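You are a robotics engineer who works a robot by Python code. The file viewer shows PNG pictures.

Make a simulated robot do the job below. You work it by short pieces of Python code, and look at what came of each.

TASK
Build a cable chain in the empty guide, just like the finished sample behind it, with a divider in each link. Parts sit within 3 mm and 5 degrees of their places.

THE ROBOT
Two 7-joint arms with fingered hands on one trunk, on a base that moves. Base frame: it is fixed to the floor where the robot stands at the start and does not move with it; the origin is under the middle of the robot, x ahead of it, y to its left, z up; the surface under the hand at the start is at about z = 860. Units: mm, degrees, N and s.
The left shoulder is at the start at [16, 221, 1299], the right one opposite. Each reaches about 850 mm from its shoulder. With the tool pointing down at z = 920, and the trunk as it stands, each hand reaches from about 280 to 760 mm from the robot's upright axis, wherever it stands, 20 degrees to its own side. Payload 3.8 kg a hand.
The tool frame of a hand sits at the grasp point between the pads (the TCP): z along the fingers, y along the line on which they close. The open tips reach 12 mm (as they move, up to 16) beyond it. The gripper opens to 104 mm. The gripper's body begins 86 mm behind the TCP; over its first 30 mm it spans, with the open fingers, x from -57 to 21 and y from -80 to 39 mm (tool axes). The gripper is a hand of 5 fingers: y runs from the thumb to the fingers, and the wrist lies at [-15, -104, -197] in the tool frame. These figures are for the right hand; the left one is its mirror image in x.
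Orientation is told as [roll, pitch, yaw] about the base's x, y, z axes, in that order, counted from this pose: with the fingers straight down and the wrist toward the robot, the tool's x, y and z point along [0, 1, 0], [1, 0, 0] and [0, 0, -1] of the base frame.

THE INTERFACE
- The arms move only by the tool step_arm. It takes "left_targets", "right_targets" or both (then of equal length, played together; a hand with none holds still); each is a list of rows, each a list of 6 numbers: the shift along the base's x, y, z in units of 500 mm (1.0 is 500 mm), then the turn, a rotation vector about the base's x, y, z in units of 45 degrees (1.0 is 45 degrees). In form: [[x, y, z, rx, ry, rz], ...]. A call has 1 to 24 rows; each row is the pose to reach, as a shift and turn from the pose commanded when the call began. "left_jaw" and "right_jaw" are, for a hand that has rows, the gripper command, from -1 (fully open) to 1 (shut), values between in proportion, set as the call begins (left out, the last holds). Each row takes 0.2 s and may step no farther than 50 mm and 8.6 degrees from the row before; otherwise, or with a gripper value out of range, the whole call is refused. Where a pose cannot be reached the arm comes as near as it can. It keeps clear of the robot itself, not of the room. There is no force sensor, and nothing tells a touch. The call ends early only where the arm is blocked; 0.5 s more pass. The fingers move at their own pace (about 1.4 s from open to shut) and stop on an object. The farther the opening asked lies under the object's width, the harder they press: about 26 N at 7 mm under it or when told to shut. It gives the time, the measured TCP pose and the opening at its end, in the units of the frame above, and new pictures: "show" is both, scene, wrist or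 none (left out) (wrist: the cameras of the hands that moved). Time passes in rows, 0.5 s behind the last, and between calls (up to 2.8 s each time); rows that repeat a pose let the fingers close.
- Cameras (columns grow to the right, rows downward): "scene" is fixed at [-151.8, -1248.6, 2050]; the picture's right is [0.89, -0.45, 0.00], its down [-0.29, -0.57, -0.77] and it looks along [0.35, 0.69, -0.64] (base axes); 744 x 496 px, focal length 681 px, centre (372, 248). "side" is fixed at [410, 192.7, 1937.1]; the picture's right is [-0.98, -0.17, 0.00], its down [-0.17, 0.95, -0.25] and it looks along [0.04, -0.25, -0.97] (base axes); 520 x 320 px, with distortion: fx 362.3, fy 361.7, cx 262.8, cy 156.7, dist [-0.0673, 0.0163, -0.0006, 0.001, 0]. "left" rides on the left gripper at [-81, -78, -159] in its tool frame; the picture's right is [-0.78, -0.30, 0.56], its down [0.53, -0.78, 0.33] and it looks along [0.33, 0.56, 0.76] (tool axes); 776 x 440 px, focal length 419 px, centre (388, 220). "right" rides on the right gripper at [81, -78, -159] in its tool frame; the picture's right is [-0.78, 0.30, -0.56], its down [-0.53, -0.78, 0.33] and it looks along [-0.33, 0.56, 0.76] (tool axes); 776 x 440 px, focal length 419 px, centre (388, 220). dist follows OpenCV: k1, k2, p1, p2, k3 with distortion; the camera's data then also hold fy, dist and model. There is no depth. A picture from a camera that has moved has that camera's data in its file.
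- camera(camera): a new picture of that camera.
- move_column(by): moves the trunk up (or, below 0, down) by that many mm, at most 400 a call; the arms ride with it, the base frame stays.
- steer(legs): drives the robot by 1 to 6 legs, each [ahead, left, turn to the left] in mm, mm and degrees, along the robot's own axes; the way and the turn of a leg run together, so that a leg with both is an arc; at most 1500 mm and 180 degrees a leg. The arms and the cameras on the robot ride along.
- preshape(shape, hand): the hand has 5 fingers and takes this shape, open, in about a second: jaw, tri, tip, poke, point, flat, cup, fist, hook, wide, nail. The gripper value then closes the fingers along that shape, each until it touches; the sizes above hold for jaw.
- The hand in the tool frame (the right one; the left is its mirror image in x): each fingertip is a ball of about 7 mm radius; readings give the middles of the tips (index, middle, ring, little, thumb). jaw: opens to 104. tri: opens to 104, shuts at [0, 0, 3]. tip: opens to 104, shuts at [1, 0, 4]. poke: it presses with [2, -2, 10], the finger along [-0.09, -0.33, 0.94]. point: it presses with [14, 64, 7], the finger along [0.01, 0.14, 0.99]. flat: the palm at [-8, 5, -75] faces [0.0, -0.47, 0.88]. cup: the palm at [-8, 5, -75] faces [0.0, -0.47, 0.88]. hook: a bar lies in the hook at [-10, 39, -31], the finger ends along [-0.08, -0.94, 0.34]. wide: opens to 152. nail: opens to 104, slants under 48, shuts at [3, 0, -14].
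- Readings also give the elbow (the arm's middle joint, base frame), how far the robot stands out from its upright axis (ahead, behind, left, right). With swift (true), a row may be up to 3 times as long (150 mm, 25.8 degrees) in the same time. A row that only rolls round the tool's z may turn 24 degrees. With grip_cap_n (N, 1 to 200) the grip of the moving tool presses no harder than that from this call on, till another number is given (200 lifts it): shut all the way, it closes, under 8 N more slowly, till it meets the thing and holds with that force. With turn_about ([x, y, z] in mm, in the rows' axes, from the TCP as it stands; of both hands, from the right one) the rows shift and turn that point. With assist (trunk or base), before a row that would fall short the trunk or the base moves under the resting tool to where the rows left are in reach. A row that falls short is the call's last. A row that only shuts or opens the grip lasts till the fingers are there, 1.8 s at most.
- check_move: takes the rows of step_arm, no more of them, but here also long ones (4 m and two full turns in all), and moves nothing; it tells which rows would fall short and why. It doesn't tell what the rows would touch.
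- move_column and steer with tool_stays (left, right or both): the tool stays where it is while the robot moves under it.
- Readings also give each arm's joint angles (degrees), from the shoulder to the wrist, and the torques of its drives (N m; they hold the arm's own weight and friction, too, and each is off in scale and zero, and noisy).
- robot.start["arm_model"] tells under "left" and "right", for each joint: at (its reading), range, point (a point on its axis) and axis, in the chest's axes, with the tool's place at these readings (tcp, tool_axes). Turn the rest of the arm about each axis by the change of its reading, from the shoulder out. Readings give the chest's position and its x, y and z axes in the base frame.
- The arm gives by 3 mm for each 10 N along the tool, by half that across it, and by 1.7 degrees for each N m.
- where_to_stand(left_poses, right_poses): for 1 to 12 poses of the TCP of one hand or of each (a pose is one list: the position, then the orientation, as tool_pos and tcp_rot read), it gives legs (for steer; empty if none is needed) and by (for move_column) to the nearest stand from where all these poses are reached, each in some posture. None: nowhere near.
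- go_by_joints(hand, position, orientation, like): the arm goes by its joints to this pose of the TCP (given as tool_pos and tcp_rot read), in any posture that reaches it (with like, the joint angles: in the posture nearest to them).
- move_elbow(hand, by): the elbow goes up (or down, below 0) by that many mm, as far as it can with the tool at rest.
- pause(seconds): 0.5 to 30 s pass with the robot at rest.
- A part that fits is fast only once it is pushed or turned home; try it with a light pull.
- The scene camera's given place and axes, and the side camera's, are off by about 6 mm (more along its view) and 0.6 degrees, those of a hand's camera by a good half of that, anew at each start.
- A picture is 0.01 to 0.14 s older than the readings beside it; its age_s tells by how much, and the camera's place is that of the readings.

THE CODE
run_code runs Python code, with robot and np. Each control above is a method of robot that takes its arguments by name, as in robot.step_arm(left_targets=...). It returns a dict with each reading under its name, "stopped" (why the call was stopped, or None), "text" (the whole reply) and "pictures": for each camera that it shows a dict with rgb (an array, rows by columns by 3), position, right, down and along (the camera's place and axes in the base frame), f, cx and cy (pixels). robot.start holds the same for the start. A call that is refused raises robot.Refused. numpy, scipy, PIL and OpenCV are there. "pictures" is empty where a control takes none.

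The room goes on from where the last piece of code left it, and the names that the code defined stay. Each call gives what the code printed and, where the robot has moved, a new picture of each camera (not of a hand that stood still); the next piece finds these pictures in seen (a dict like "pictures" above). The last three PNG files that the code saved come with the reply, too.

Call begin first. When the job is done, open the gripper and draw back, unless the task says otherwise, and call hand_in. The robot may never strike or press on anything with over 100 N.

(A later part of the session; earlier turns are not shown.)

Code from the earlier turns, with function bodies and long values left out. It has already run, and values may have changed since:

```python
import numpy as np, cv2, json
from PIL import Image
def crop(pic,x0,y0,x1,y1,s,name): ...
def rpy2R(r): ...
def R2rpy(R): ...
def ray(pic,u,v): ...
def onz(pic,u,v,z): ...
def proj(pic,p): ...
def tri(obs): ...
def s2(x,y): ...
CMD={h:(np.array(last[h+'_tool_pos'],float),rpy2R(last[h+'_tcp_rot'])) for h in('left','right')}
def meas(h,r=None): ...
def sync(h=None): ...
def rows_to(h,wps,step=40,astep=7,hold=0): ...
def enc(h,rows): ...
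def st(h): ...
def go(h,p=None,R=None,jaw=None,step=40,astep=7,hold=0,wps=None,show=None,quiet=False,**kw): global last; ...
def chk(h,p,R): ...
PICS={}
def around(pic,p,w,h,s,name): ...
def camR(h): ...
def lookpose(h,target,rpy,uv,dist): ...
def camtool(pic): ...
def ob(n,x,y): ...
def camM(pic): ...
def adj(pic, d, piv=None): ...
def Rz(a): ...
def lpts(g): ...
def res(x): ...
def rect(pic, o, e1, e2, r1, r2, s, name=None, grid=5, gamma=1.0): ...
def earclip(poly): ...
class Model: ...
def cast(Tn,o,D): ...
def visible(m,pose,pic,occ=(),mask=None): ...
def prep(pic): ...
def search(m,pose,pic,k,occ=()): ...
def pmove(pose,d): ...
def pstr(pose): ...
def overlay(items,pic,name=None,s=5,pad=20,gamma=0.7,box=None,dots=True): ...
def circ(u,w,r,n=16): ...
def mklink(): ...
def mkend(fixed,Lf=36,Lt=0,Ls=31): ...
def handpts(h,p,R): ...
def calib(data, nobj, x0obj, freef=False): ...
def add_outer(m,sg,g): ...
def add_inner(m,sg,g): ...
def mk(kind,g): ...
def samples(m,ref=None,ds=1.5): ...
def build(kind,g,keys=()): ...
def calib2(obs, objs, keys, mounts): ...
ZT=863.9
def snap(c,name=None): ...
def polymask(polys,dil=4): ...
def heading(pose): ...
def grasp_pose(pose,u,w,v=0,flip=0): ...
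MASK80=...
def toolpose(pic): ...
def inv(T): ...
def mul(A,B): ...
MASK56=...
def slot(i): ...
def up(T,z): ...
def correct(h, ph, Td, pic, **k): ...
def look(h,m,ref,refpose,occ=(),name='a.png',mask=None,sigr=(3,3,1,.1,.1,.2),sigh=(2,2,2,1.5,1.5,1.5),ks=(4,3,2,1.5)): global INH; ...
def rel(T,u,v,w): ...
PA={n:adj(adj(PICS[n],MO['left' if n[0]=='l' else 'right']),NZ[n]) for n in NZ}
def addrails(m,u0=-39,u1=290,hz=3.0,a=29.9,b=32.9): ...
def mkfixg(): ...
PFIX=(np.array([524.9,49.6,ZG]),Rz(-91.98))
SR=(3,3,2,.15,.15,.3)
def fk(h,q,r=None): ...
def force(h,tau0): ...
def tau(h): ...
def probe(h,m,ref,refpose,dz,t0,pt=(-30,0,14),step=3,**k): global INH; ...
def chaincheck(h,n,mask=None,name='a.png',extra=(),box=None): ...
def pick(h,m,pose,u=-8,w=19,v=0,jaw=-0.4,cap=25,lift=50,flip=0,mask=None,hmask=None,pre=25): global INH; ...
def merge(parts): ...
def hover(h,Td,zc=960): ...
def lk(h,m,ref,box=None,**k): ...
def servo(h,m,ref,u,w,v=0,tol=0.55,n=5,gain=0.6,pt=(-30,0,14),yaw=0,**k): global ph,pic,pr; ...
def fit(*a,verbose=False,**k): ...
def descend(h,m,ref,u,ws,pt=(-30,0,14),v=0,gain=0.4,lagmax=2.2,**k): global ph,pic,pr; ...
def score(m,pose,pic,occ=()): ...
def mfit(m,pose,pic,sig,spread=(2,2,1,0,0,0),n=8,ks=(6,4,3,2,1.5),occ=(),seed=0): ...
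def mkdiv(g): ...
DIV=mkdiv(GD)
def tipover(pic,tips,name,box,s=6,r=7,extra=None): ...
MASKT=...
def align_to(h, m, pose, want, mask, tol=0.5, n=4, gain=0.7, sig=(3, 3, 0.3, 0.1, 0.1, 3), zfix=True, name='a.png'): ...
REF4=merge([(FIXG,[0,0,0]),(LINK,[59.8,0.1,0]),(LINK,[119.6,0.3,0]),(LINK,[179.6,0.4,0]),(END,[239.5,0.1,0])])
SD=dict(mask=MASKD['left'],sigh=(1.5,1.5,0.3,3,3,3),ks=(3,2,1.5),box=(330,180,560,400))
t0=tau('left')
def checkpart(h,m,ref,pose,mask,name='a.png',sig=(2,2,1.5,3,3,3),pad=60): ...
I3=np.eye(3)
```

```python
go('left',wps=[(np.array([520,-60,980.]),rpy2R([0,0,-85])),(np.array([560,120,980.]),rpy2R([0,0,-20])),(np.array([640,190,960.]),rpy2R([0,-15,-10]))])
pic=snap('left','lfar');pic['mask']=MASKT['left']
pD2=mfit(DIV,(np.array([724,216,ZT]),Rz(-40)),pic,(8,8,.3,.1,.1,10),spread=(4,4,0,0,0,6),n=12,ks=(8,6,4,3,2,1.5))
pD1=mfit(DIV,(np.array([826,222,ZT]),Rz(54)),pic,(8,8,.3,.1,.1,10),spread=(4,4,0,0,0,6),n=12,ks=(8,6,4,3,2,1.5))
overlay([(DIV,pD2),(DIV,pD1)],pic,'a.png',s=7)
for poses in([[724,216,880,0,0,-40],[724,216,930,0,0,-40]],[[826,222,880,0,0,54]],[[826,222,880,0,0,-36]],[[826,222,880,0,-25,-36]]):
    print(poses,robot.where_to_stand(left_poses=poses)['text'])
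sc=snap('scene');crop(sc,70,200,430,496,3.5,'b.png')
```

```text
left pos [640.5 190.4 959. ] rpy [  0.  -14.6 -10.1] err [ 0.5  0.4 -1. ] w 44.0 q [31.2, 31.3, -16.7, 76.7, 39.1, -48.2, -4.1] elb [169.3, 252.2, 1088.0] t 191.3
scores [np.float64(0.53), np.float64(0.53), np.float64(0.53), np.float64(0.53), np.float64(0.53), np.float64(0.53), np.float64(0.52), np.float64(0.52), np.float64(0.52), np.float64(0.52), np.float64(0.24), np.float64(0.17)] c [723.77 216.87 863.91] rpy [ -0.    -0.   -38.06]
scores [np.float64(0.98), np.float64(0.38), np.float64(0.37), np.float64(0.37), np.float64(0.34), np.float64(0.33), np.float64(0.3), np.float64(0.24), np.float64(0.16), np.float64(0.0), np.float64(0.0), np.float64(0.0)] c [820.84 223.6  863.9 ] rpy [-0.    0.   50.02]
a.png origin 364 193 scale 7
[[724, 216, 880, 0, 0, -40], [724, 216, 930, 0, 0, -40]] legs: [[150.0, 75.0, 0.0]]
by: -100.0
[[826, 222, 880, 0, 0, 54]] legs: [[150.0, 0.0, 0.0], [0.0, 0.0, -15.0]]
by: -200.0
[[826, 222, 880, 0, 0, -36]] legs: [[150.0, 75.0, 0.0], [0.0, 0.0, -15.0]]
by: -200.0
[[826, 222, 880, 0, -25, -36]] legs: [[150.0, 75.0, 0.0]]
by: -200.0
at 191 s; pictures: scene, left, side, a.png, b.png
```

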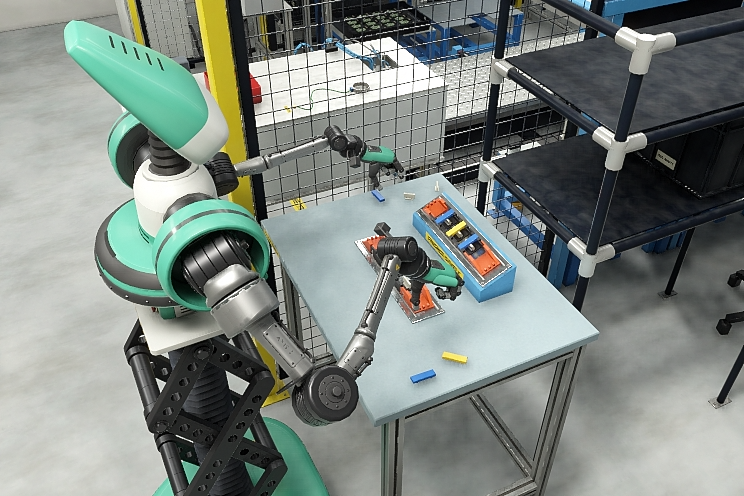

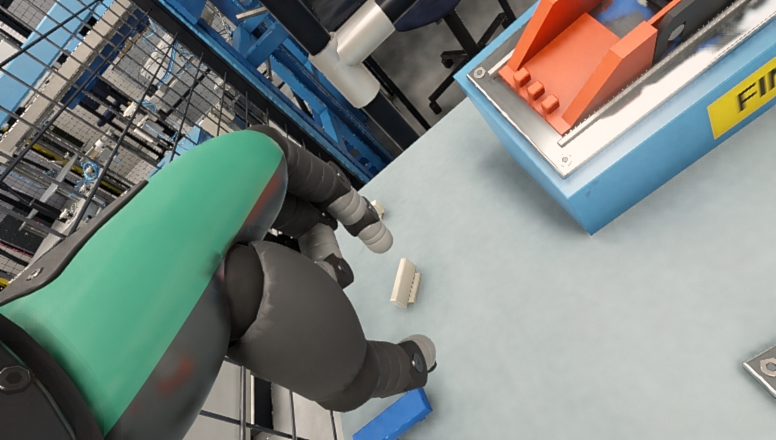

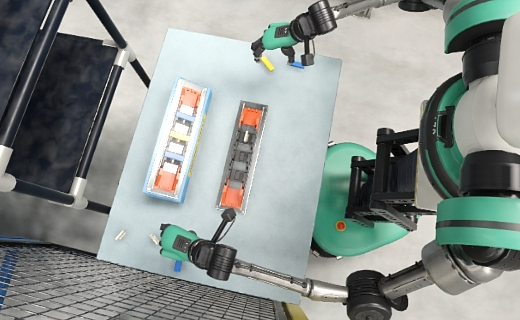

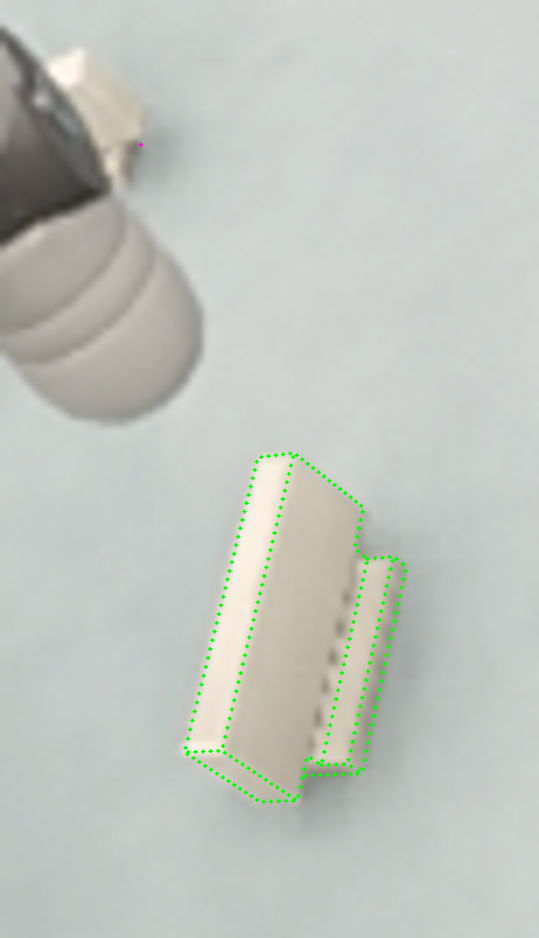

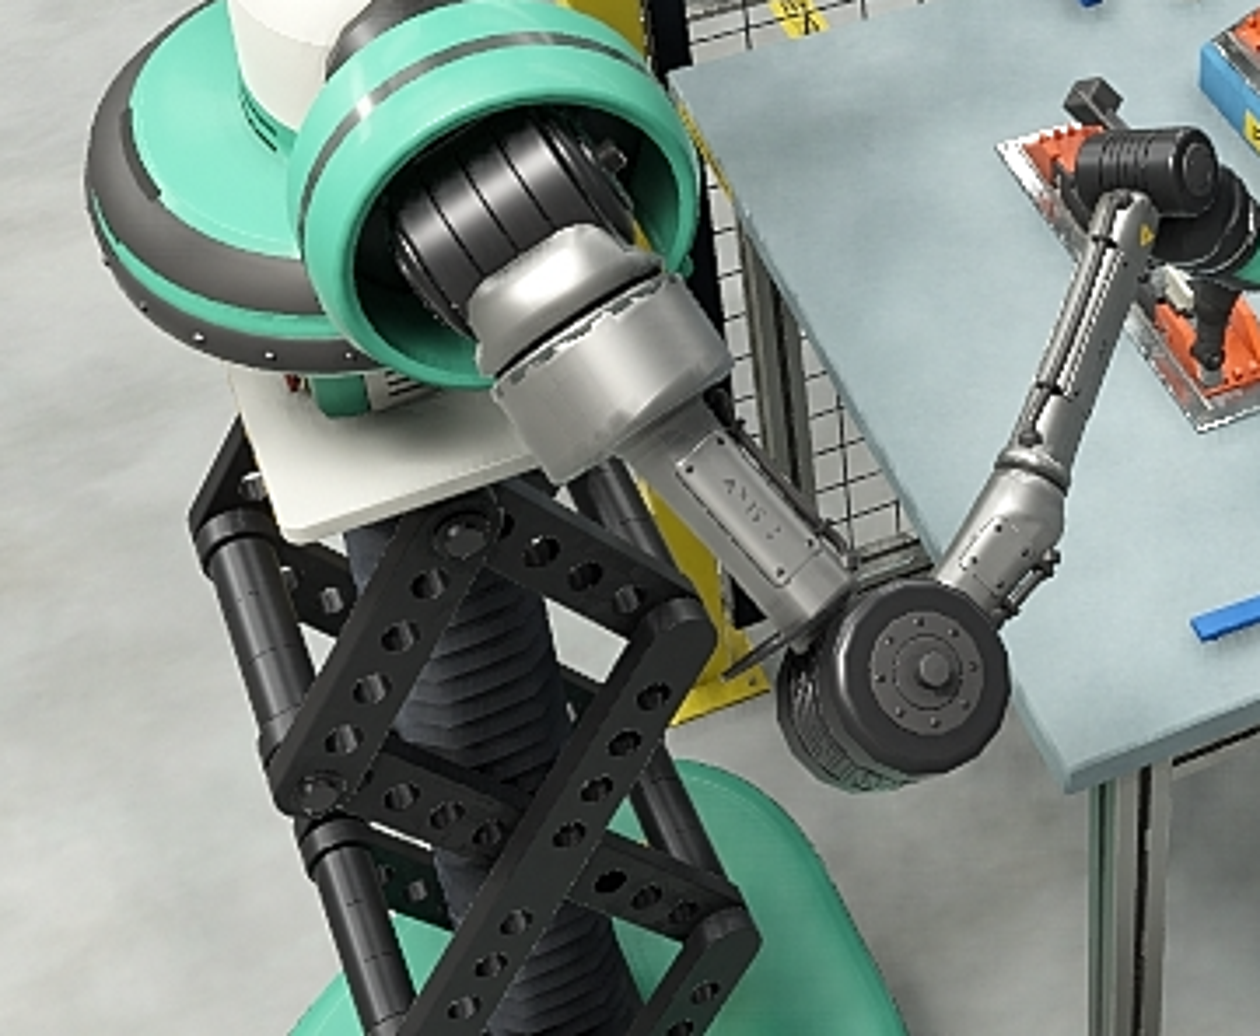

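```python
go('left',[600,170,1030],[0,0,-10])
go('right',[560,-400,1060],[0,0,0])
last=robot.move_column(by=-150,tool_stays='both');print(last['text'])
```

```text
left pos [ 602.7  169.  1028.4] rpy [  0.2   0.  -10.1] err [ 2.7 -1.  -1.6] w 44.0 q [39.9, 33.0, -19.5, 84.7, 38.6, -75.7, 3.8] elb [195.8, 258.0, 1119.7] t 192.4
right pos [ 560.2 -397.  1058.8] rpy [ 0.3 -0.1  0. ] err [ 0.2  3.  -1.2] w 73.2 q [38.7, 44.9, -25.6, 99.0, 41.0, -79.2, 24.8] elb [170.4, -531.3, 1140.5] t 193.7
clock: 196.6
left_tool_pos: [601.4, 169.4, 1029.6]
left_tcp_rot: [0.2, -0.1, -10.3]
left_gripper_width: 44.0
left_shape: tip
left_fingertips: [[0.3, 28.6, 4.3], [9.0, -3.8, -47.1], [24.3, -6.7, -55.8], [36.1, -7.8, -62.1], [0.3, -29.5, 2.6]]
left_joint angles: [60.1, 35.6, -15.9, 94.1, 44.0, -97.1, 7.9]
left_joint torques: [13.94, 1.3, 4.72, 4.28, -0.23, 1.0, 0.15]
left_elbow: [261.0, 270.0, 1014.2]
right_tool_pos: [560.8, -397.6, 1060.1]
right_tcp_rot: [0.3, -0.2, 0.1]
right_gripper_width: 73.2
right_shape: tri
right_fingertips: [[8.1, 42.6, 4.1], [-9.4, 43.4, 3.9], [-24.9, -7.3, -54.4], [-36.0, -8.1, -61.1], [0.0, -45.3, 3.1]]
right_joint angles: [62.1, 45.3, -20.9, 104.5, 49.0, -100.9, 25.5]
right_joint torques: [13.54, 3.91, 4.74, 2.26, -0.43, 0.76, 0.07]
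right_elbow: [238.8, -532.7, 1039.2]
trunk travel left (down, up): [-219.0, 237.0]
robot x, y, heading: [-0.4, -112.4, 0.1]
stands out: [652.0, 316.0, 458.0, 500.0]
chest position: [11.7, -112.3, 1148.0]
chest axes: [[0.9893, -0.0001, -0.1458], [0.0001, 1.0, 0.0], [0.1458, 0.0, 0.9893]]
at 197 s; pictures: scene, right, left, side
```

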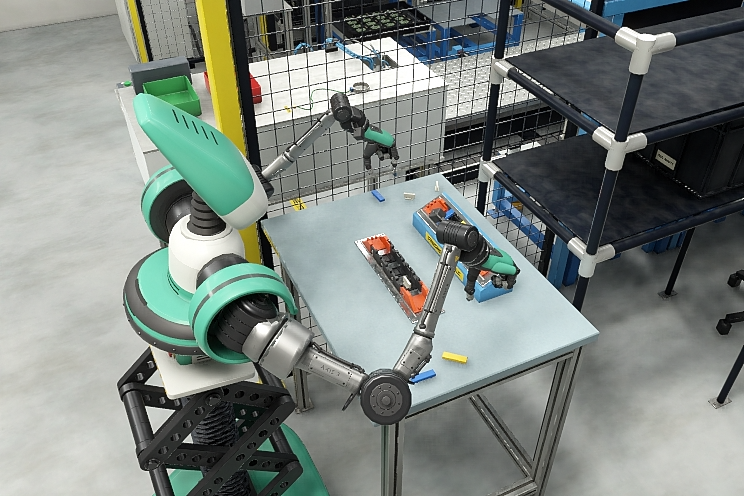

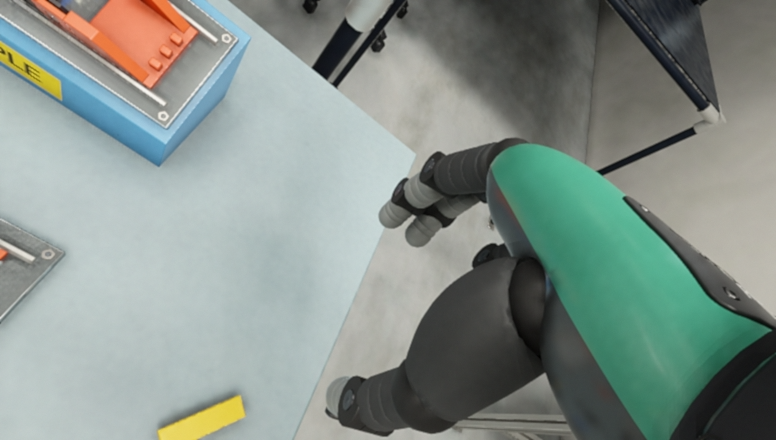

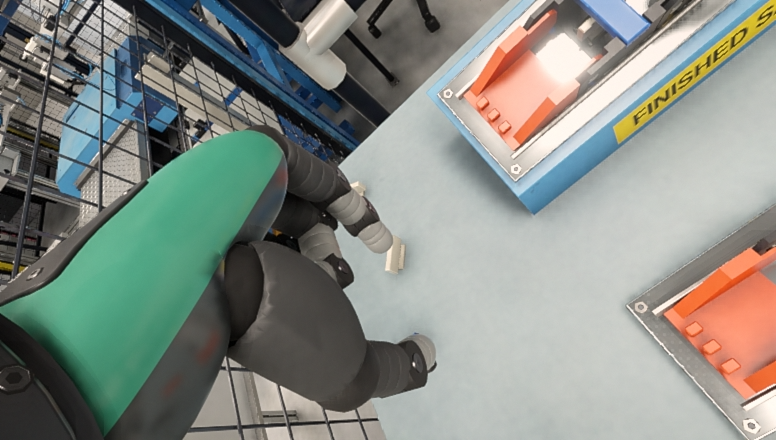

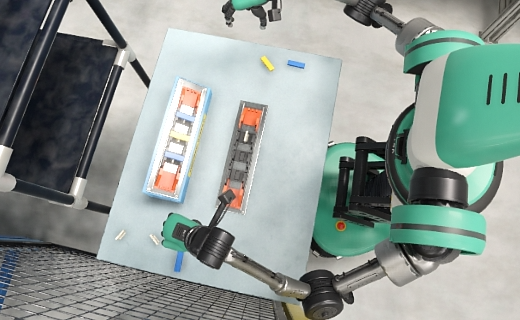

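```python
SC=snap('scene');S=snap('side')
crop(SC,100,250,420,496,4,'a.png');crop(S,280,100,480,300,5,'b.png')
def ony(pic,u,v,y):
    o,d=ray(pic,u,v);return o+d*(y-o[1])/d[1]
for p in [(293,407),(301,470),(255,377),(170,397),(121,387),(143,462)]: print(p,ony(SC,*p,-112-85))
print(chk('left',[724,217,880],[0,0,-38]).split('\n')[0])
print(chk('left',[821,224,880],[0,0,50]).split('\n')[0])
```

```text
(293, 407) [ 157.22 -197.    639.09]
(301, 470) [ 158.79 -197.    354.79]
(255, 377) [  74.48 -197.    800.93]
(170, 397) [-118.66 -197.    838.04]
(121, 387) [-205.72 -197.    921.17]
(143, 462) [-216.59 -197.    654.93]
left hand would fall short: row 1 (row 1: the arm is stretched; short by 9.0 mm and 1.0 degrees; the last pose is in reach with the trunk moved by -150.0 mm; with assist the robot looks for a place from which the rows are in reach)
left hand would fall short: row 1 (row 1: the arm is stretched; short by 69.0 mm and 15.0 degrees; no clear posture reaches the last pose from here; it does with the base 100.0 mm ahead and 0.0 to the left and the trunk moved by -150.0; with assist the robot looks for a place from which the rows are in reach)
at 197 s; pictures: scene, side, a.png, b.png
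```

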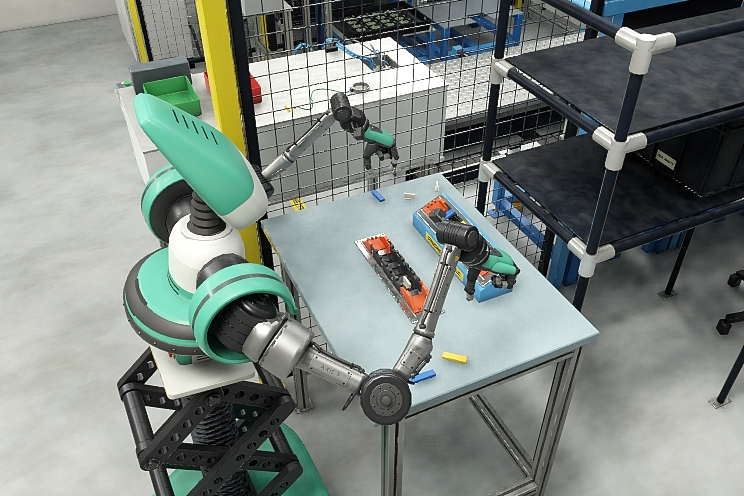

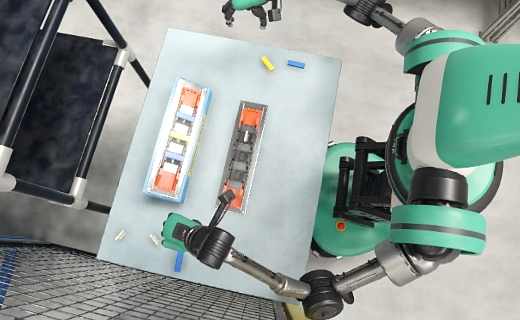

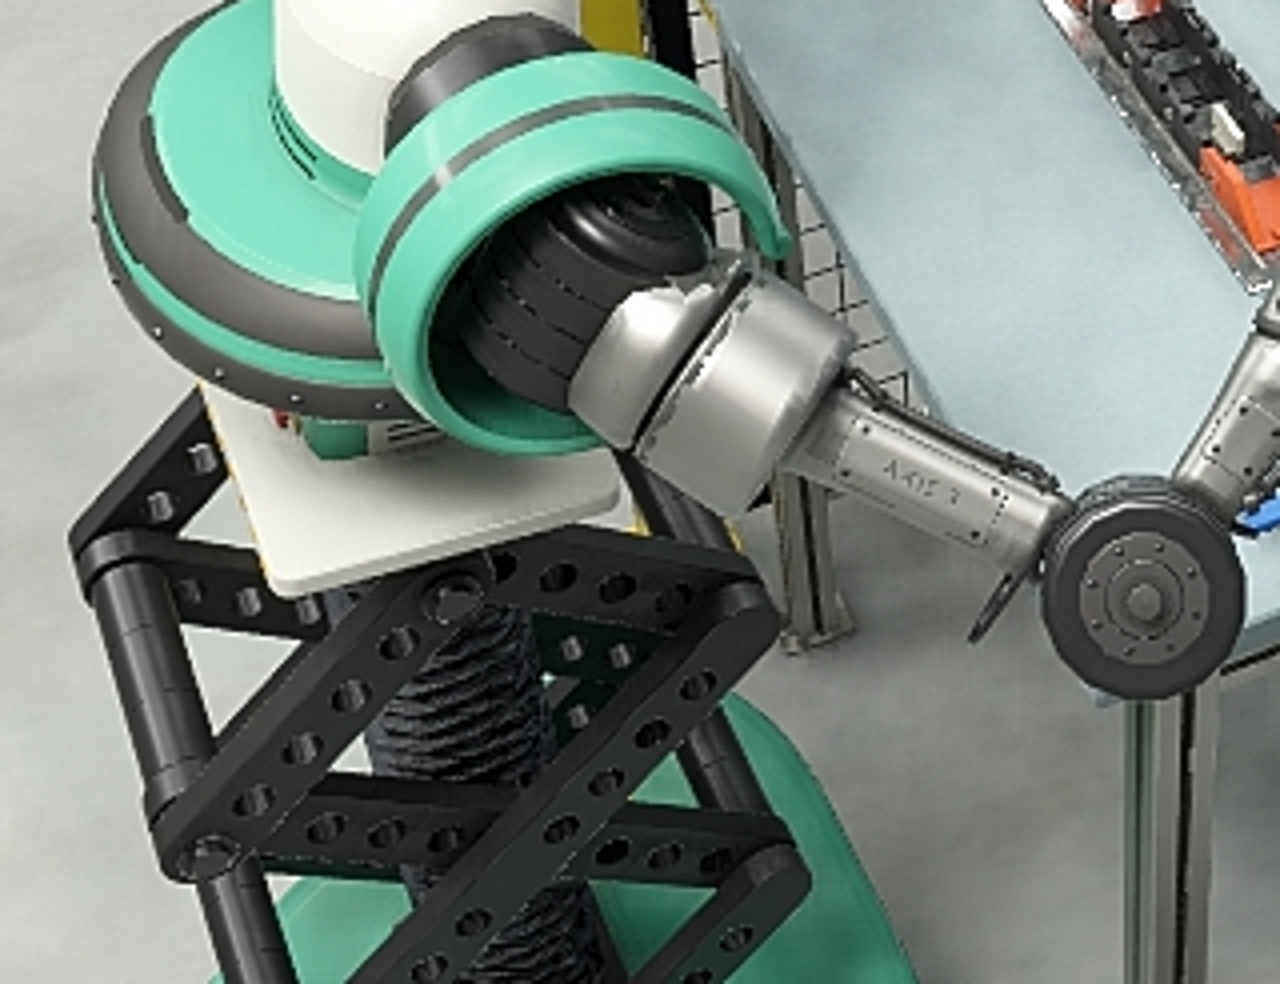

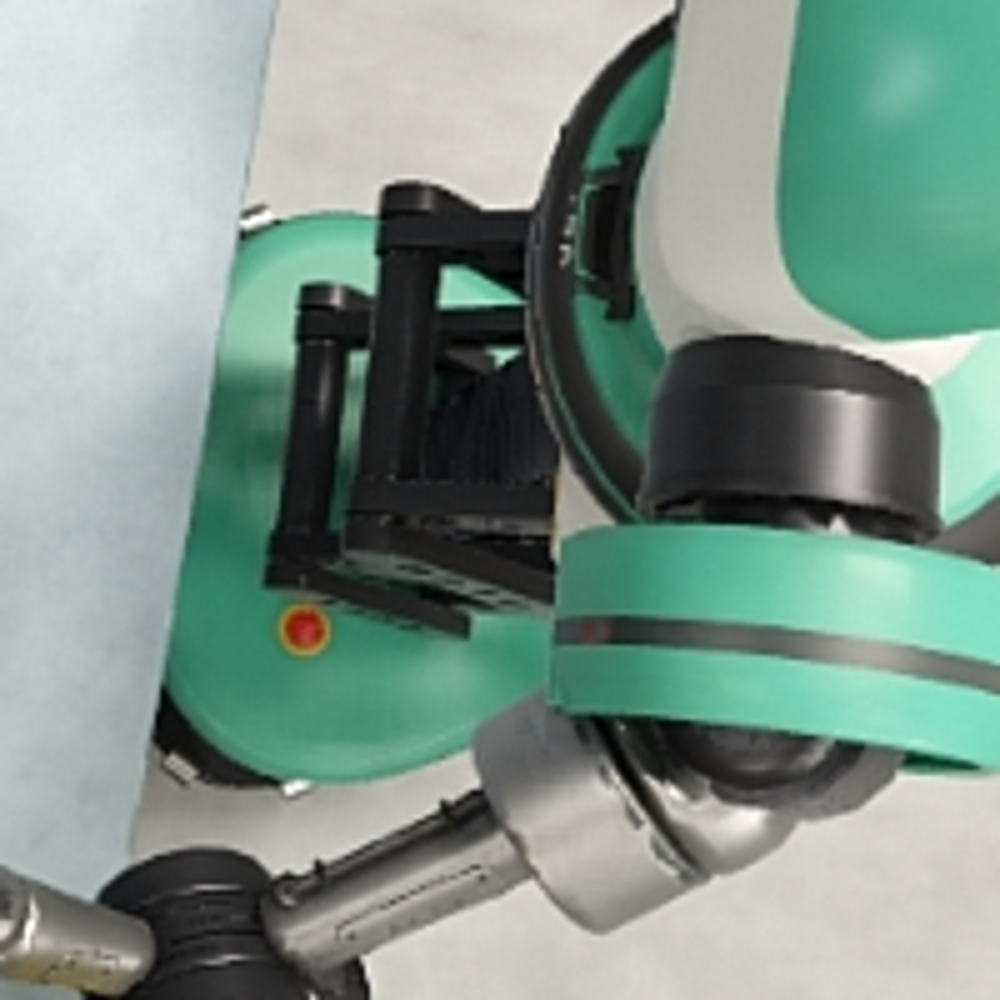

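```python
for z in(60,150): print(z,onz(S,339,259,z),onz(S,316,254,z),onz(S,331.6,141,z))
print('left leg foot',onz(SC,100+790/4,250+652/4,0),onz(SC,100+858/4,250+635/4,0))
print('table corners',onz(SC,375,420,ZT),onz(SC,261,221,ZT))
print('right leg',[ony(SC,u,450,y) for u,y in((381,-400),(390,-440),(404,-440))])
crop(snap('scene'),330,330,620,496,4,'a.png')
```

```text
60 [ 25.03 172.13  60.  ] [142.75 167.3   60.  ] [ 142.25 -436.75   60.  ]
150 [ 43.49 173.12 150.  ] [155.56 168.52 150.  ] [ 155.09 -406.57  150.  ]
left leg foot [301.85 246.83   0.  ] [364.76 236.19   0.  ]
table corners [ 248.74 -473.43  863.9 ] [270.29 287.94 863.9 ]
right leg [array([ 303.42, -400.  ,  622.31]), array([ 305.81, -440.  ,  673.59]), array([ 344.05, -440.  ,  647.93])]
at 197 s; pictures: a.png
```

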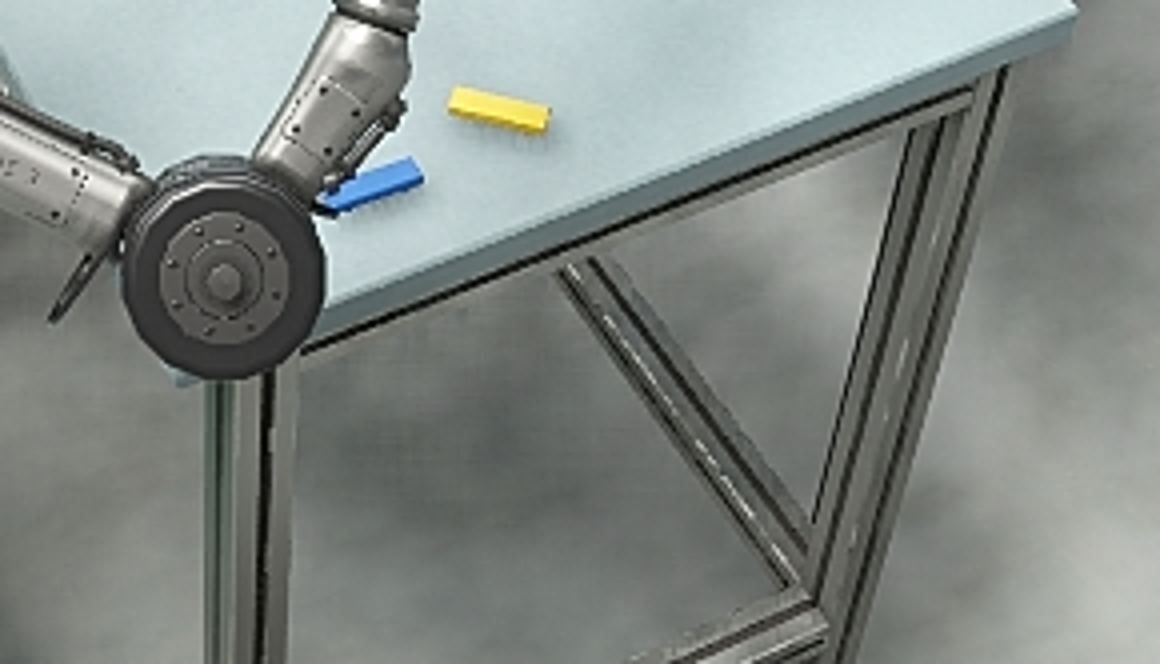

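```python
last=robot.steer(legs=[[0,30,0],[130,0,0]],tool_stays='both');print(last['stopped'],last['robot x, y, heading'],last['chest position'])
last=robot.pause(seconds=1.0)
print(st('left'));print(st('right'))
for z in(880,935):
    print(chk('left',[724,217,z],[0,0,-38]).split('\n')[0])
    print(chk('left',[821,224,z],[0,0,50]).split('\n')[0])
```

```text
stopped in leg 2: the robot was blocked (the scanner: something stands in an arm's way); the commanded pose is now the measured one [108.8, -82.2, 0.1] [121.6, -83.5, 1148.2]
left pos [ 602.9  169.2 1028.7] rpy [  0.2   0.  -10.1] err [ 2.9 -0.8 -1.3] w 44.0 q [45.6, 40.3, -7.4, 121.3, 48.6, -106.7, 19.9] elb [318.6, 325.1, 981.3] t 204.2
right pos [ 562.3 -399.  1058.8] rpy [ 0.3 -0.1  0.1] err [ 2.3  1.  -1.2] w 73.2 q [39.0, 58.6, 2.4, 126.2, 61.7, -103.8, 30.3] elb [266.6, -549.3, 1028.1] t 204.2
every row is in reach
every row is in reach
every row is in reach
every row is in reach
at 204 s; pictures: scene, side
```

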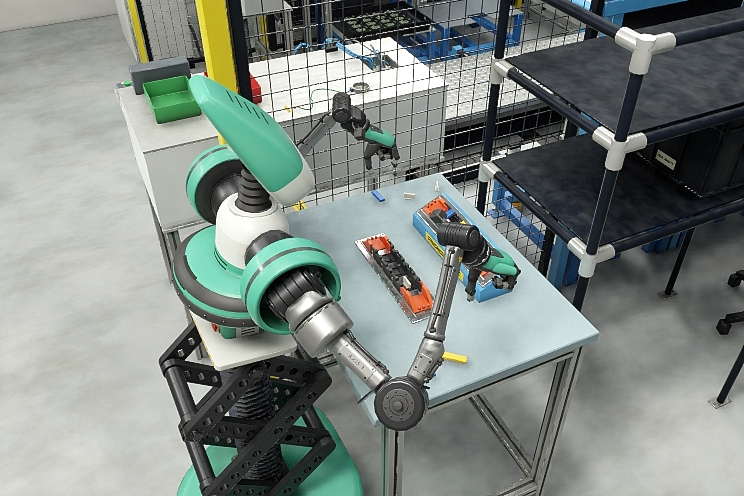

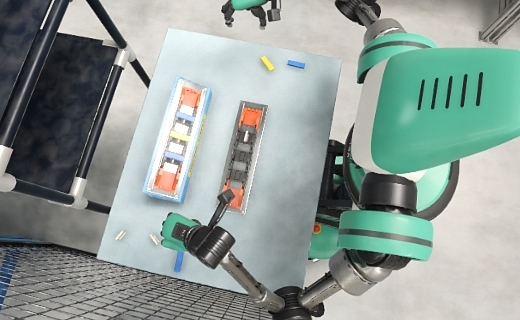

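```python
sync()
from scipy.ndimage import grey_closing
def meshmap(pic):
    g=pic['rgb'].mean(2);d=grey_closing(g,size=(7,7))-g
    m=MASK80['left']|MASK56['left']|MASKT['left'];d=np.clip(d,0,40);d[m]=np.nan;return d.astype(np.float32)
ns=['h1','lL2','ld3','lL','lc0','lc3','lc2']
MM={n:meshmap(PICS[n] if 'raw' in PICS[n] else PA[n]) for n in ns}
xs=np.arange(450,950,1.5);zs=np.arange(700,1150,1.5);Xg,Zg=np.meshgrid(xs,zs);res=[]
for ang in(0,-1,-2,-3):
  for cy in np.arange(340,430,2.):
    p=np.stack([Xg,cy+(Xg-600)*np.tan(np.radians(ang)),Zg],-1);L=[]
    for n in ns:
        pc=PICS[n] if 'raw' in PICS[n] else PA[n];uv=proj(pc,p).astype(np.float32)-.5
        im=cv2.remap(MM[n],uv[...,0],uv[...,1],cv2.INTER_LINEAR,borderValue=float('nan'));L.append(im-np.nanmean(im))
    L=np.array(L);s=np.nansum(np.nansum(L,0)**2-np.nansum(L**2,0))/np.nansum(L**2);res.append((round(float(s),3),ang,cy))
print(sorted(res)[::-1][:8])
```

```text
[(0.85, -2, np.float64(398.0)), (0.833, -3, np.float64(402.0)), (0.82, -3, np.float64(400.0)), (0.818, -2, np.float64(400.0)), (0.808, -1, np.float64(396.0)), (0.791, -1, np.float64(394.0)), (0.784, -3, np.float64(404.0)), (0.781, -2, np.float64(396.0))]
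at 204 s; pictures: none, as the robot has not moved
```

```python
def guarded(h,p,R,seg=45,aseg=12,ymax=328,zmin=940,**k):
    R=rpy2R(R) if np.ndim(R)==1 else R
    for q,Rq in rows_to(h,[(np.array(p,float),R)],seg,aseg):
        if not go(h,q,Rq,quiet=True,step=30,**k): return False
        e=last[h+'_elbow'];print(np.round(q),'elbow',e)
        if e[1]>ymax or (e[2]<zmin and e[0]>190): print('GUARD');return False
    print(st(h));return True
guarded('left',[700,170,1010],[0,0,-10]) and guarded('left',[724,205,960],[0,0,-20])
```

```text
STOPPED stopped in row 2 (left hand): the arm was blocked; the commanded pose is now the measured one
left pos [ 620.5  168.8 1025.3] rpy [  0.2  -0.1 -10.3] err [0. 0. 0.] w 44.0 q [47.5, 38.4, -9.1, 117.4, 46.4, -105.5, 17.9] elb [328.8, 316.2, 978.2] t 205.8
at 206 s; pictures: scene, left, side
```

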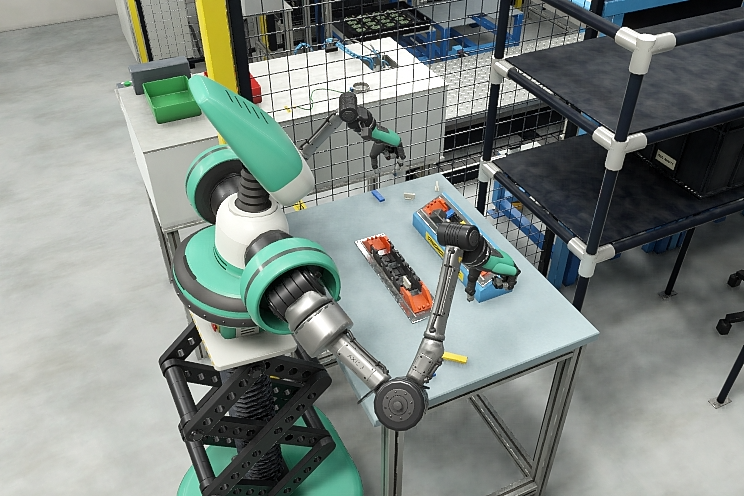

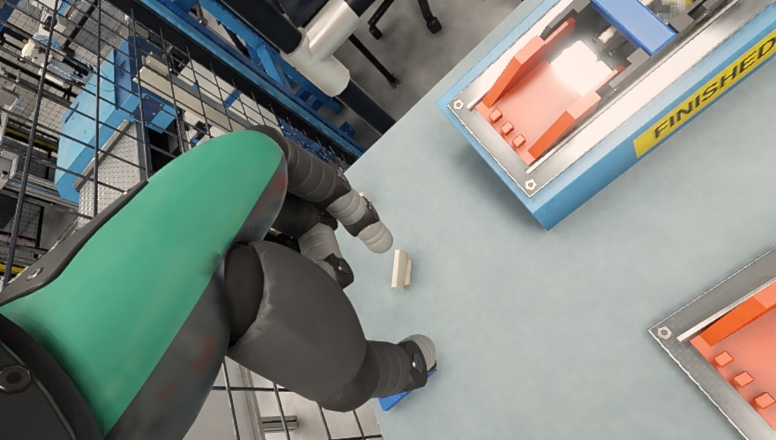

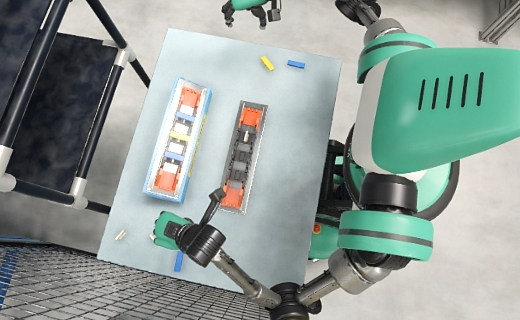

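```python
print(last['text'])
S=snap('side');SC=snap('scene')
pts_,ax_,tcp_=fk('left',last['left_joint angles']);print(np.array(pts_),np.array(ax_),tcp_)
im=np.array(Image.fromarray(S['rgb']).crop((200,220,400,320)).resize((1300,650),Image.BICUBIC))
for p in pts_:
    u,v=proj(S,p);cv2.circle(im,(int((u-200)*6.5),int((v-220)*6.5)),4,(255,0,0),-1)
for x in range(200,600,10):
    u,v=proj(S,[x,398-(x-600)*0.035,978]);cv2.circle(im,(int((u-200)*6.5),int((v-220)*6.5)),2,(0,255,0),-1)
Image.fromarray(im).save('a.png');crop(SC,200,90,400,260,6,'b.png')
```

```text
clock: 205.8
left_tool_pos: [620.5, 168.8, 1025.3]
left_tcp_rot: [0.2, -0.1, -10.3]
left_gripper_width: 44.0
left_shape: tip
left_fingertips: [[0.3, 28.6, 4.3], [9.0, -3.8, -47.1], [24.3, -6.7, -55.8], [36.1, -7.8, -62.1], [0.3, -29.5, 2.6]]
left_joint angles: [47.5, 38.4, -9.1, 117.4, 46.4, -105.5, 17.9]
left_joint torques: [12.11, 3.26, 4.45, 3.84, -0.4, 0.74, 0.21]
left_elbow: [328.8, 316.2, 978.2]
right_tool_pos: [562.0, -399.1, 1058.9]
right_tcp_rot: [0.3, -0.1, 0.1]
right_gripper_width: 73.2
right_shape: tri
right_fingertips: [[8.1, 42.6, 4.1], [-9.4, 43.4, 3.9], [-24.9, -7.3, -54.4], [-36.0, -8.1, -61.1], [0.0, -45.3, 3.1]]
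right_joint angles: [38.9, 58.6, 2.4, 126.2, 61.7, -103.8, 30.2]
right_joint torques: [9.23, 7.09, 5.04, 0.91, -0.4, 0.7, 0.07]
right_elbow: [266.6, -549.3, 1028.1]
left joints allow a turn about the tool's z of: [180.0, -160.0]
trunk travel left (down, up): [-221.0, 235.0]
robot x, y, heading: [108.8, -82.1, 0.1]
stands out: [563.0, 392.0, 475.0, 551.0]
chest position: [121.7, -82.1, 1147.4]
chest axes: [[0.9893, 0.0007, -0.1457], [-0.0006, 1.0, 0.001], [0.1457, -0.0009, 0.9893]]
stopped in row 2 (left hand): the arm was blocked; the commanded pose is now the measured one
[[ 160.91   70.03 1141.97]
 [ 160.87  139.13 1142.03]
 [ 204.26  193.61 1088.88]
 [ 329.75  317.04  980.94]
 [ 407.25  290.16 1052.66]
 [ 520.49  201.73 1223.27]
 [ 553.18  195.97 1179.44]] [[ 0.   -1.   -0.  ]
 [ 0.78 -0.    0.63]
 [-0.49 -0.62  0.61]
 [ 0.26 -0.77 -0.58]
 [-0.51  0.4  -0.76]
 [-0.41 -0.89 -0.19]
 [-0.59  0.1   0.8 ]] [ 620.97  169.03 1026.21]
at 206 s; pictures: a.png, b.png
```

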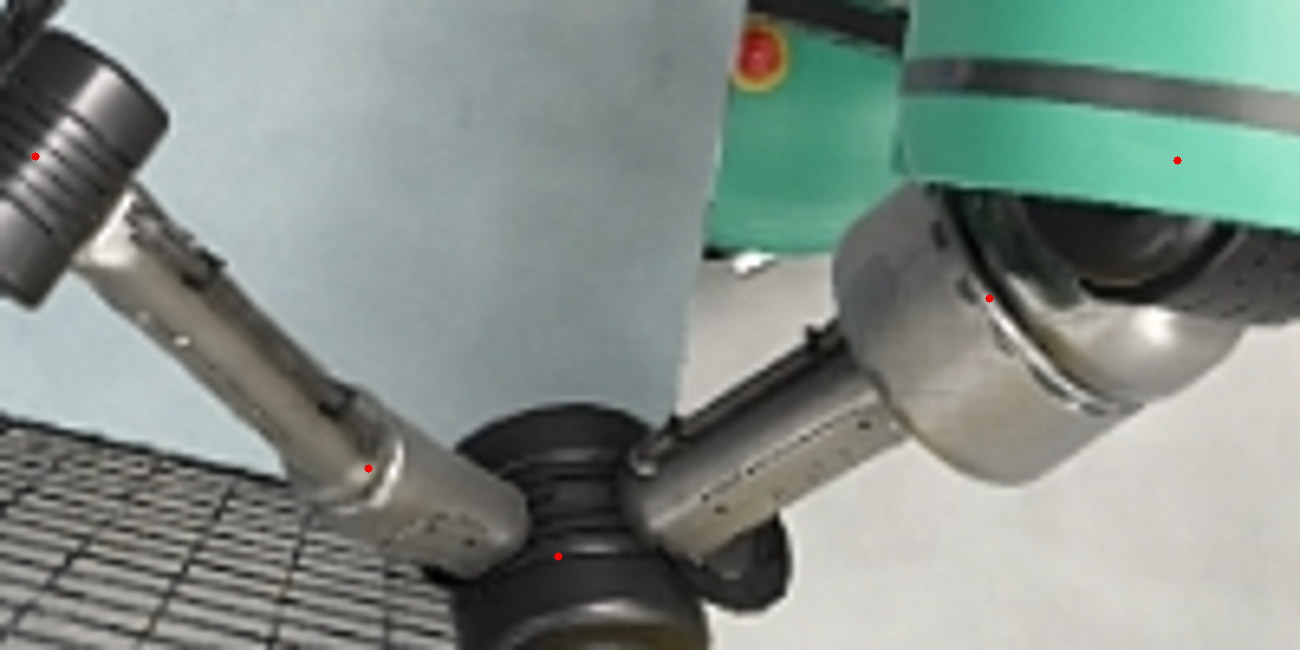

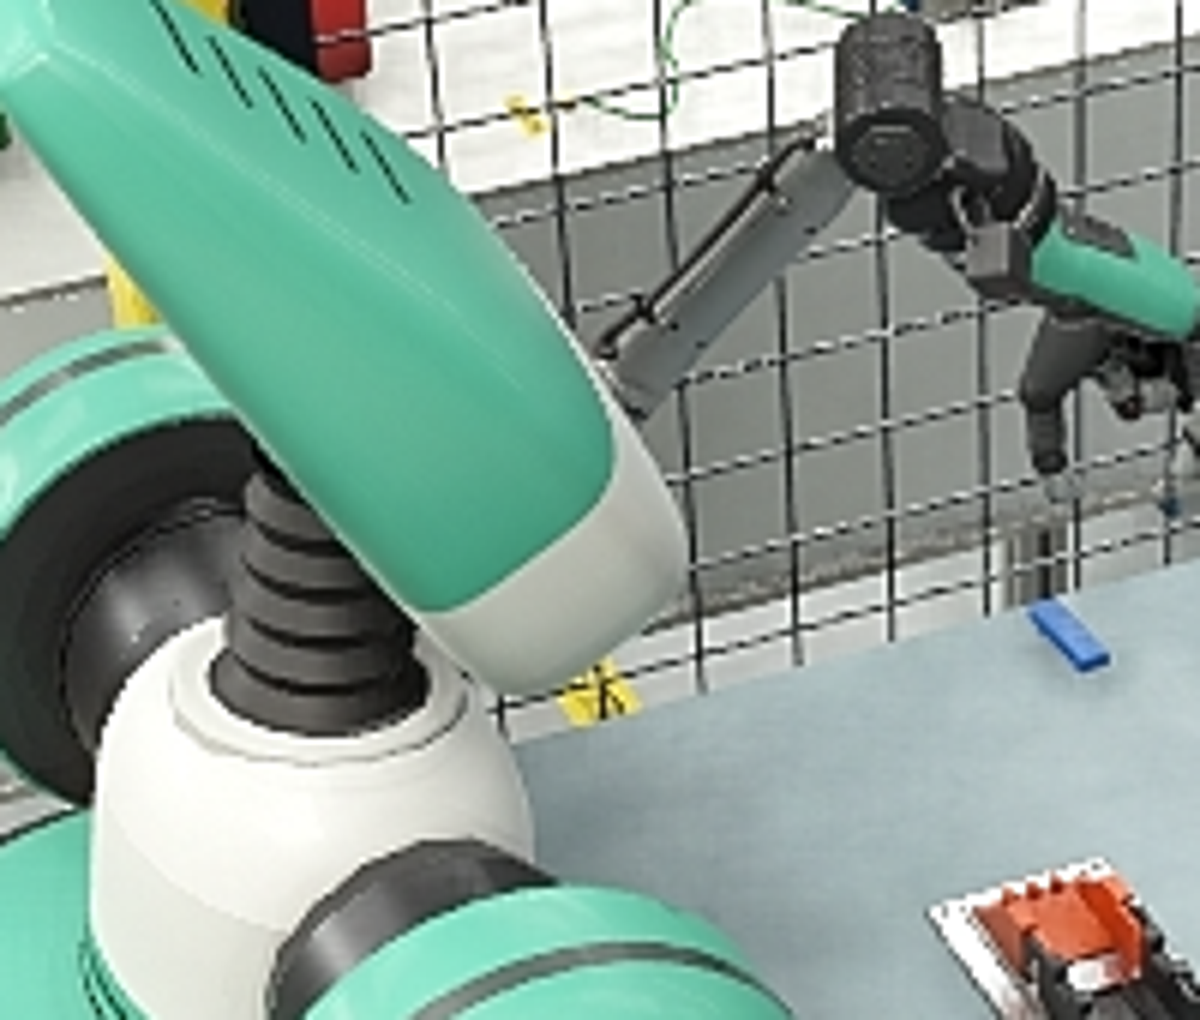

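```python
last=robot.steer(legs=[[0,-32,0]]);print(last['stopped'],last['robot x, y, heading'],last['stands out'])
last=robot.pause(seconds=1.0);sync()
print(st('left'),last['left_joint torques'],last['stands out'])
```

```text
None [106.5, -110.6, 0.1] [563.0, 392.0, 477.0, 549.0]
left pos [ 620.9  137.3 1026.5] rpy [  0.3   0.  -10.2] err [0. 0. 0.] w 44.0 q [47.5, 38.5, -9.2, 117.4, 46.4, -105.5, 17.9] elb [327.8, 287.0, 980.1] t 208.3 [11.54, 2.56, 4.68, 3.54, -0.31, 0.85, 0.13] [563.0, 392.0, 476.0, 550.0]
at 208 s; pictures: scene, right, left, side
```

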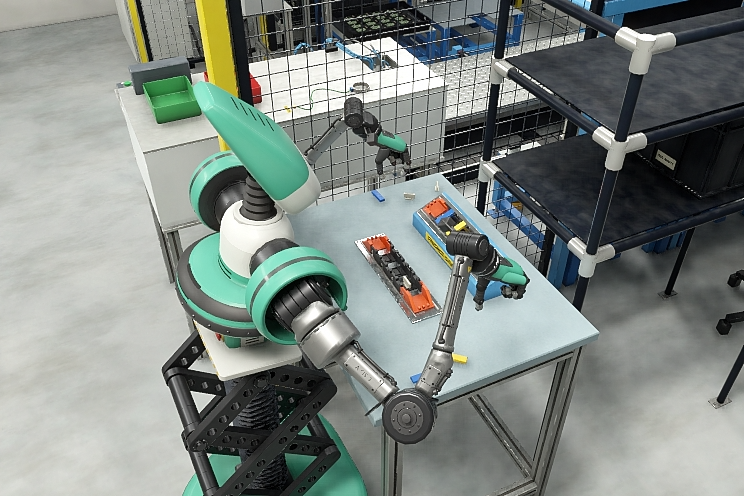

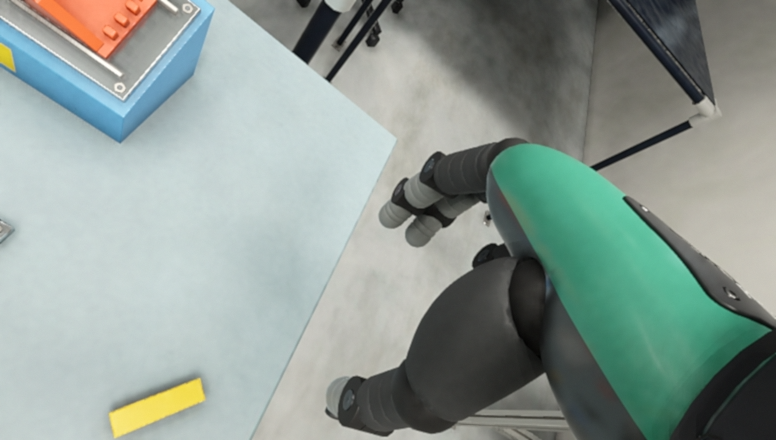

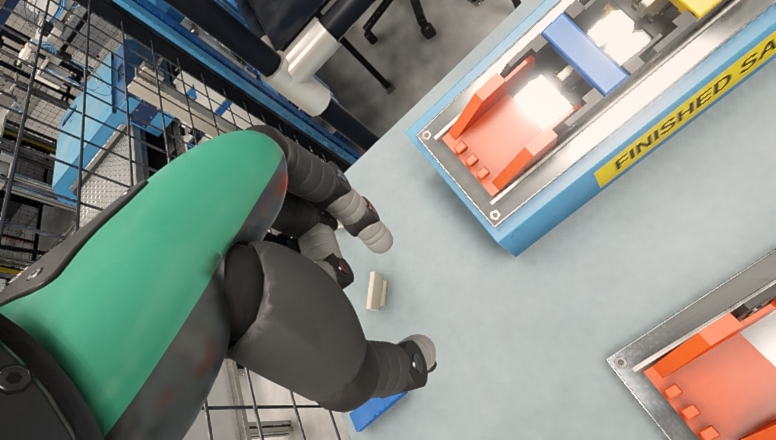

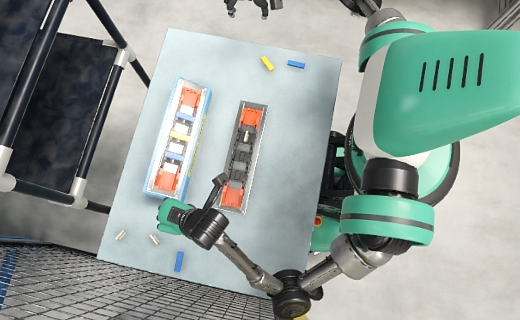

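```python
SC=snap('scene');S=snap('side');pl_=snap('left')
print('rack joint',tri([(SC,488,170),(S,79,203),(pl_,285,85)]))
print('rack joint2',tri([(SC,590,250),(S,122,58)]))
def guarded(h,p,R,seg=30,aseg=10,ymax=376,zmin=955,**k):
    R=rpy2R(R) if np.ndim(R)==1 else R
    for q,Rq in rows_to(h,[(np.array(p,float),R)],seg,aseg):
        if not go(h,q,Rq,quiet=True,step=15,astep=5,**k): return False
        e=last[h+'_elbow'];yl=last['robot x, y, heading'][1]+last['stands out'][2];print(np.round(q),'elbow',e,'ymax',round(yl))
        if yl>ymax or (e[2]<zmin and e[0]>190): print('GUARD');return False
    print(st(h));return True
guarded('left',[720,150,1026],[0,0,0])
```

```text
rack joint (array([953.3 , 158.08, 928.34]), [array([-1. , -4.5]), array([-2.4, -1.3]), array([15. ,  6.1])])
rack joint2 (array([ 949.48, -302.85,  934.41]), [array([-1.7,  0.9]), array([-1.3, -1. ])])
[ 646.  140. 1026.] elbow [337.2, 290.2, 996.1] ymax 370
[ 670.  144. 1026.] elbow [356.1, 279.9, 999.1] ymax 360
[ 695.  147. 1026.] elbow [364.3, 270.8, 1007.6] ymax 352
[ 720.  150. 1026.] elbow [379.1, 263.8, 1017.4] ymax 340
left pos [ 719.7  150.4 1025.4] rpy [-0.1  0.2 -0.2] err [-0.3  0.4 -0.6] w 44.0 q [62.3, 33.9, -21.3, 94.0, 37.7, -97.8, 20.0] elb [379.1, 263.8, 1017.4] t 211.6
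at 212 s; pictures: scene, left, side
```

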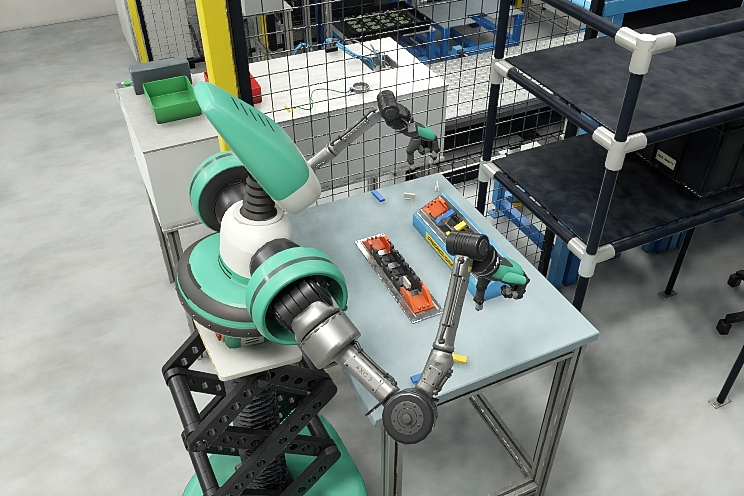

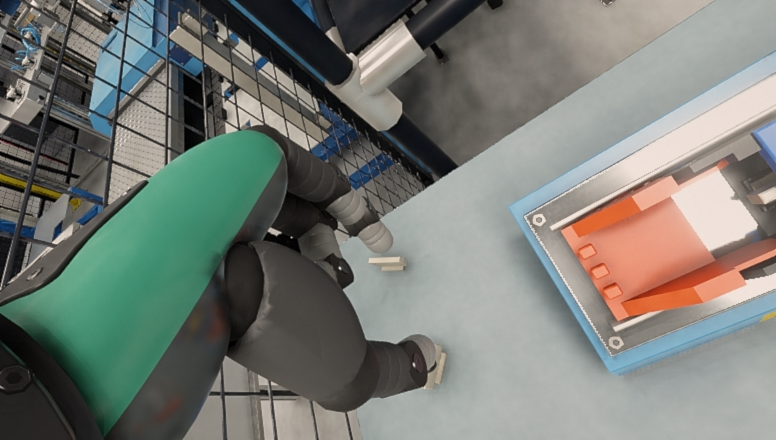

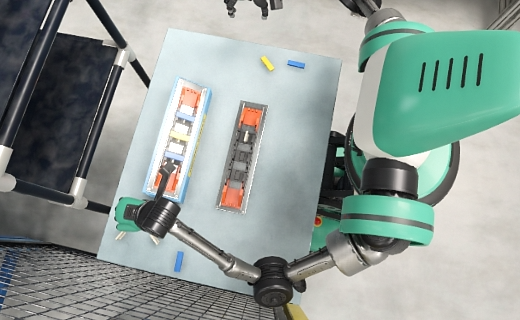

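```python
pic=snap('left');pic['mask']=MASKT['left']
pD1=mfit(DIV,(np.array([823,223,ZT]),Rz(52)),pic,(8,8,.3,.1,.1,10),spread=(3,3,0,0,0,5),n=10,ks=(8,6,4,3,2,1.5))
gR=rpy2R([0,0,heading(pD1)]);gp=pD1[0]+[0,0,15.5]-gR@[1.2,0,0]
for z in(0,25,65): print(chk('left',gp+[0,0,z],gR).split('\n')[0])
guarded('left',[790,205,990],[0,0,30]) and guarded('left',gp+[0,0,65],gR,jaw=0.0)
pic=snap('left');pic['mask']=MASKT['left']
pD1=mfit(DIV,pD1,pic,(8,8,.3,.1,.1,10),spread=(2,2,0,0,0,3),n=6,ks=(6,4,3,2,1.5));overlay([(DIV,pD1)],pic,'a.png',pad=40)
```

```text
scores [np.float64(0.42), np.float64(0.41), np.float64(0.4), np.float64(0.4), np.float64(0.4), np.float64(0.39), np.float64(0.18), np.float64(0.18), np.float64(0.18), np.float64(0.17)] c [824.71 222.74 863.9 ] rpy [-0.   -0.   58.22]
every row is in reach
every row is in reach
every row is in reach
[ 738.  164. 1017.] elbow [380.6, 252.8, 1020.8] ymax 336
[ 755.  178. 1008.] elbow [391.4, 250.3, 1024.8] ymax 328
[772. 191. 999.] elbow [399.4, 240.6, 1028.4] ymax 318
[790. 205. 990.] elbow [405.0, 227.1, 1035.6] ymax 306
left pos [790.6 204.2 989.5] rpy [ 0.2  0.  29.8] err [ 0.6 -0.8 -0.5] w 44.0 q [69.4, 27.4, -27.2, 72.4, 18.1, -93.2, 38.5] elb [405.0, 227.1, 1035.6] t 214.7
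[802. 211. 975.] elbow [415.4, 216.1, 1039.0] ymax 290
[814. 216. 960.] elbow [425.0, 192.6, 1053.8] ymax 278
[826. 222. 944.] elbow [438.7, 175.0, 1072.4] ymax 278
left pos [824.9 221.1 941.6] rpy [ 0.1  0.1 58.1] err [-0.83 -1.01 -2.8 ] w 50.3 q [78.5, 16.0, -31.3, 44.0, 2.9, -90.4, 61.7] elb [438.7, 175.0, 1072.4] t 217.6
scores [np.float64(0.58), np.float64(0.58), np.float64(0.58), np.float64(0.58), np.float64(0.4), np.float64(0.28)] c [823.68 221.23 863.89] rpy [ 0.    0.   61.07]
a.png origin 398 244 scale 5
at 218 s; pictures: scene, left, side, a.png
```

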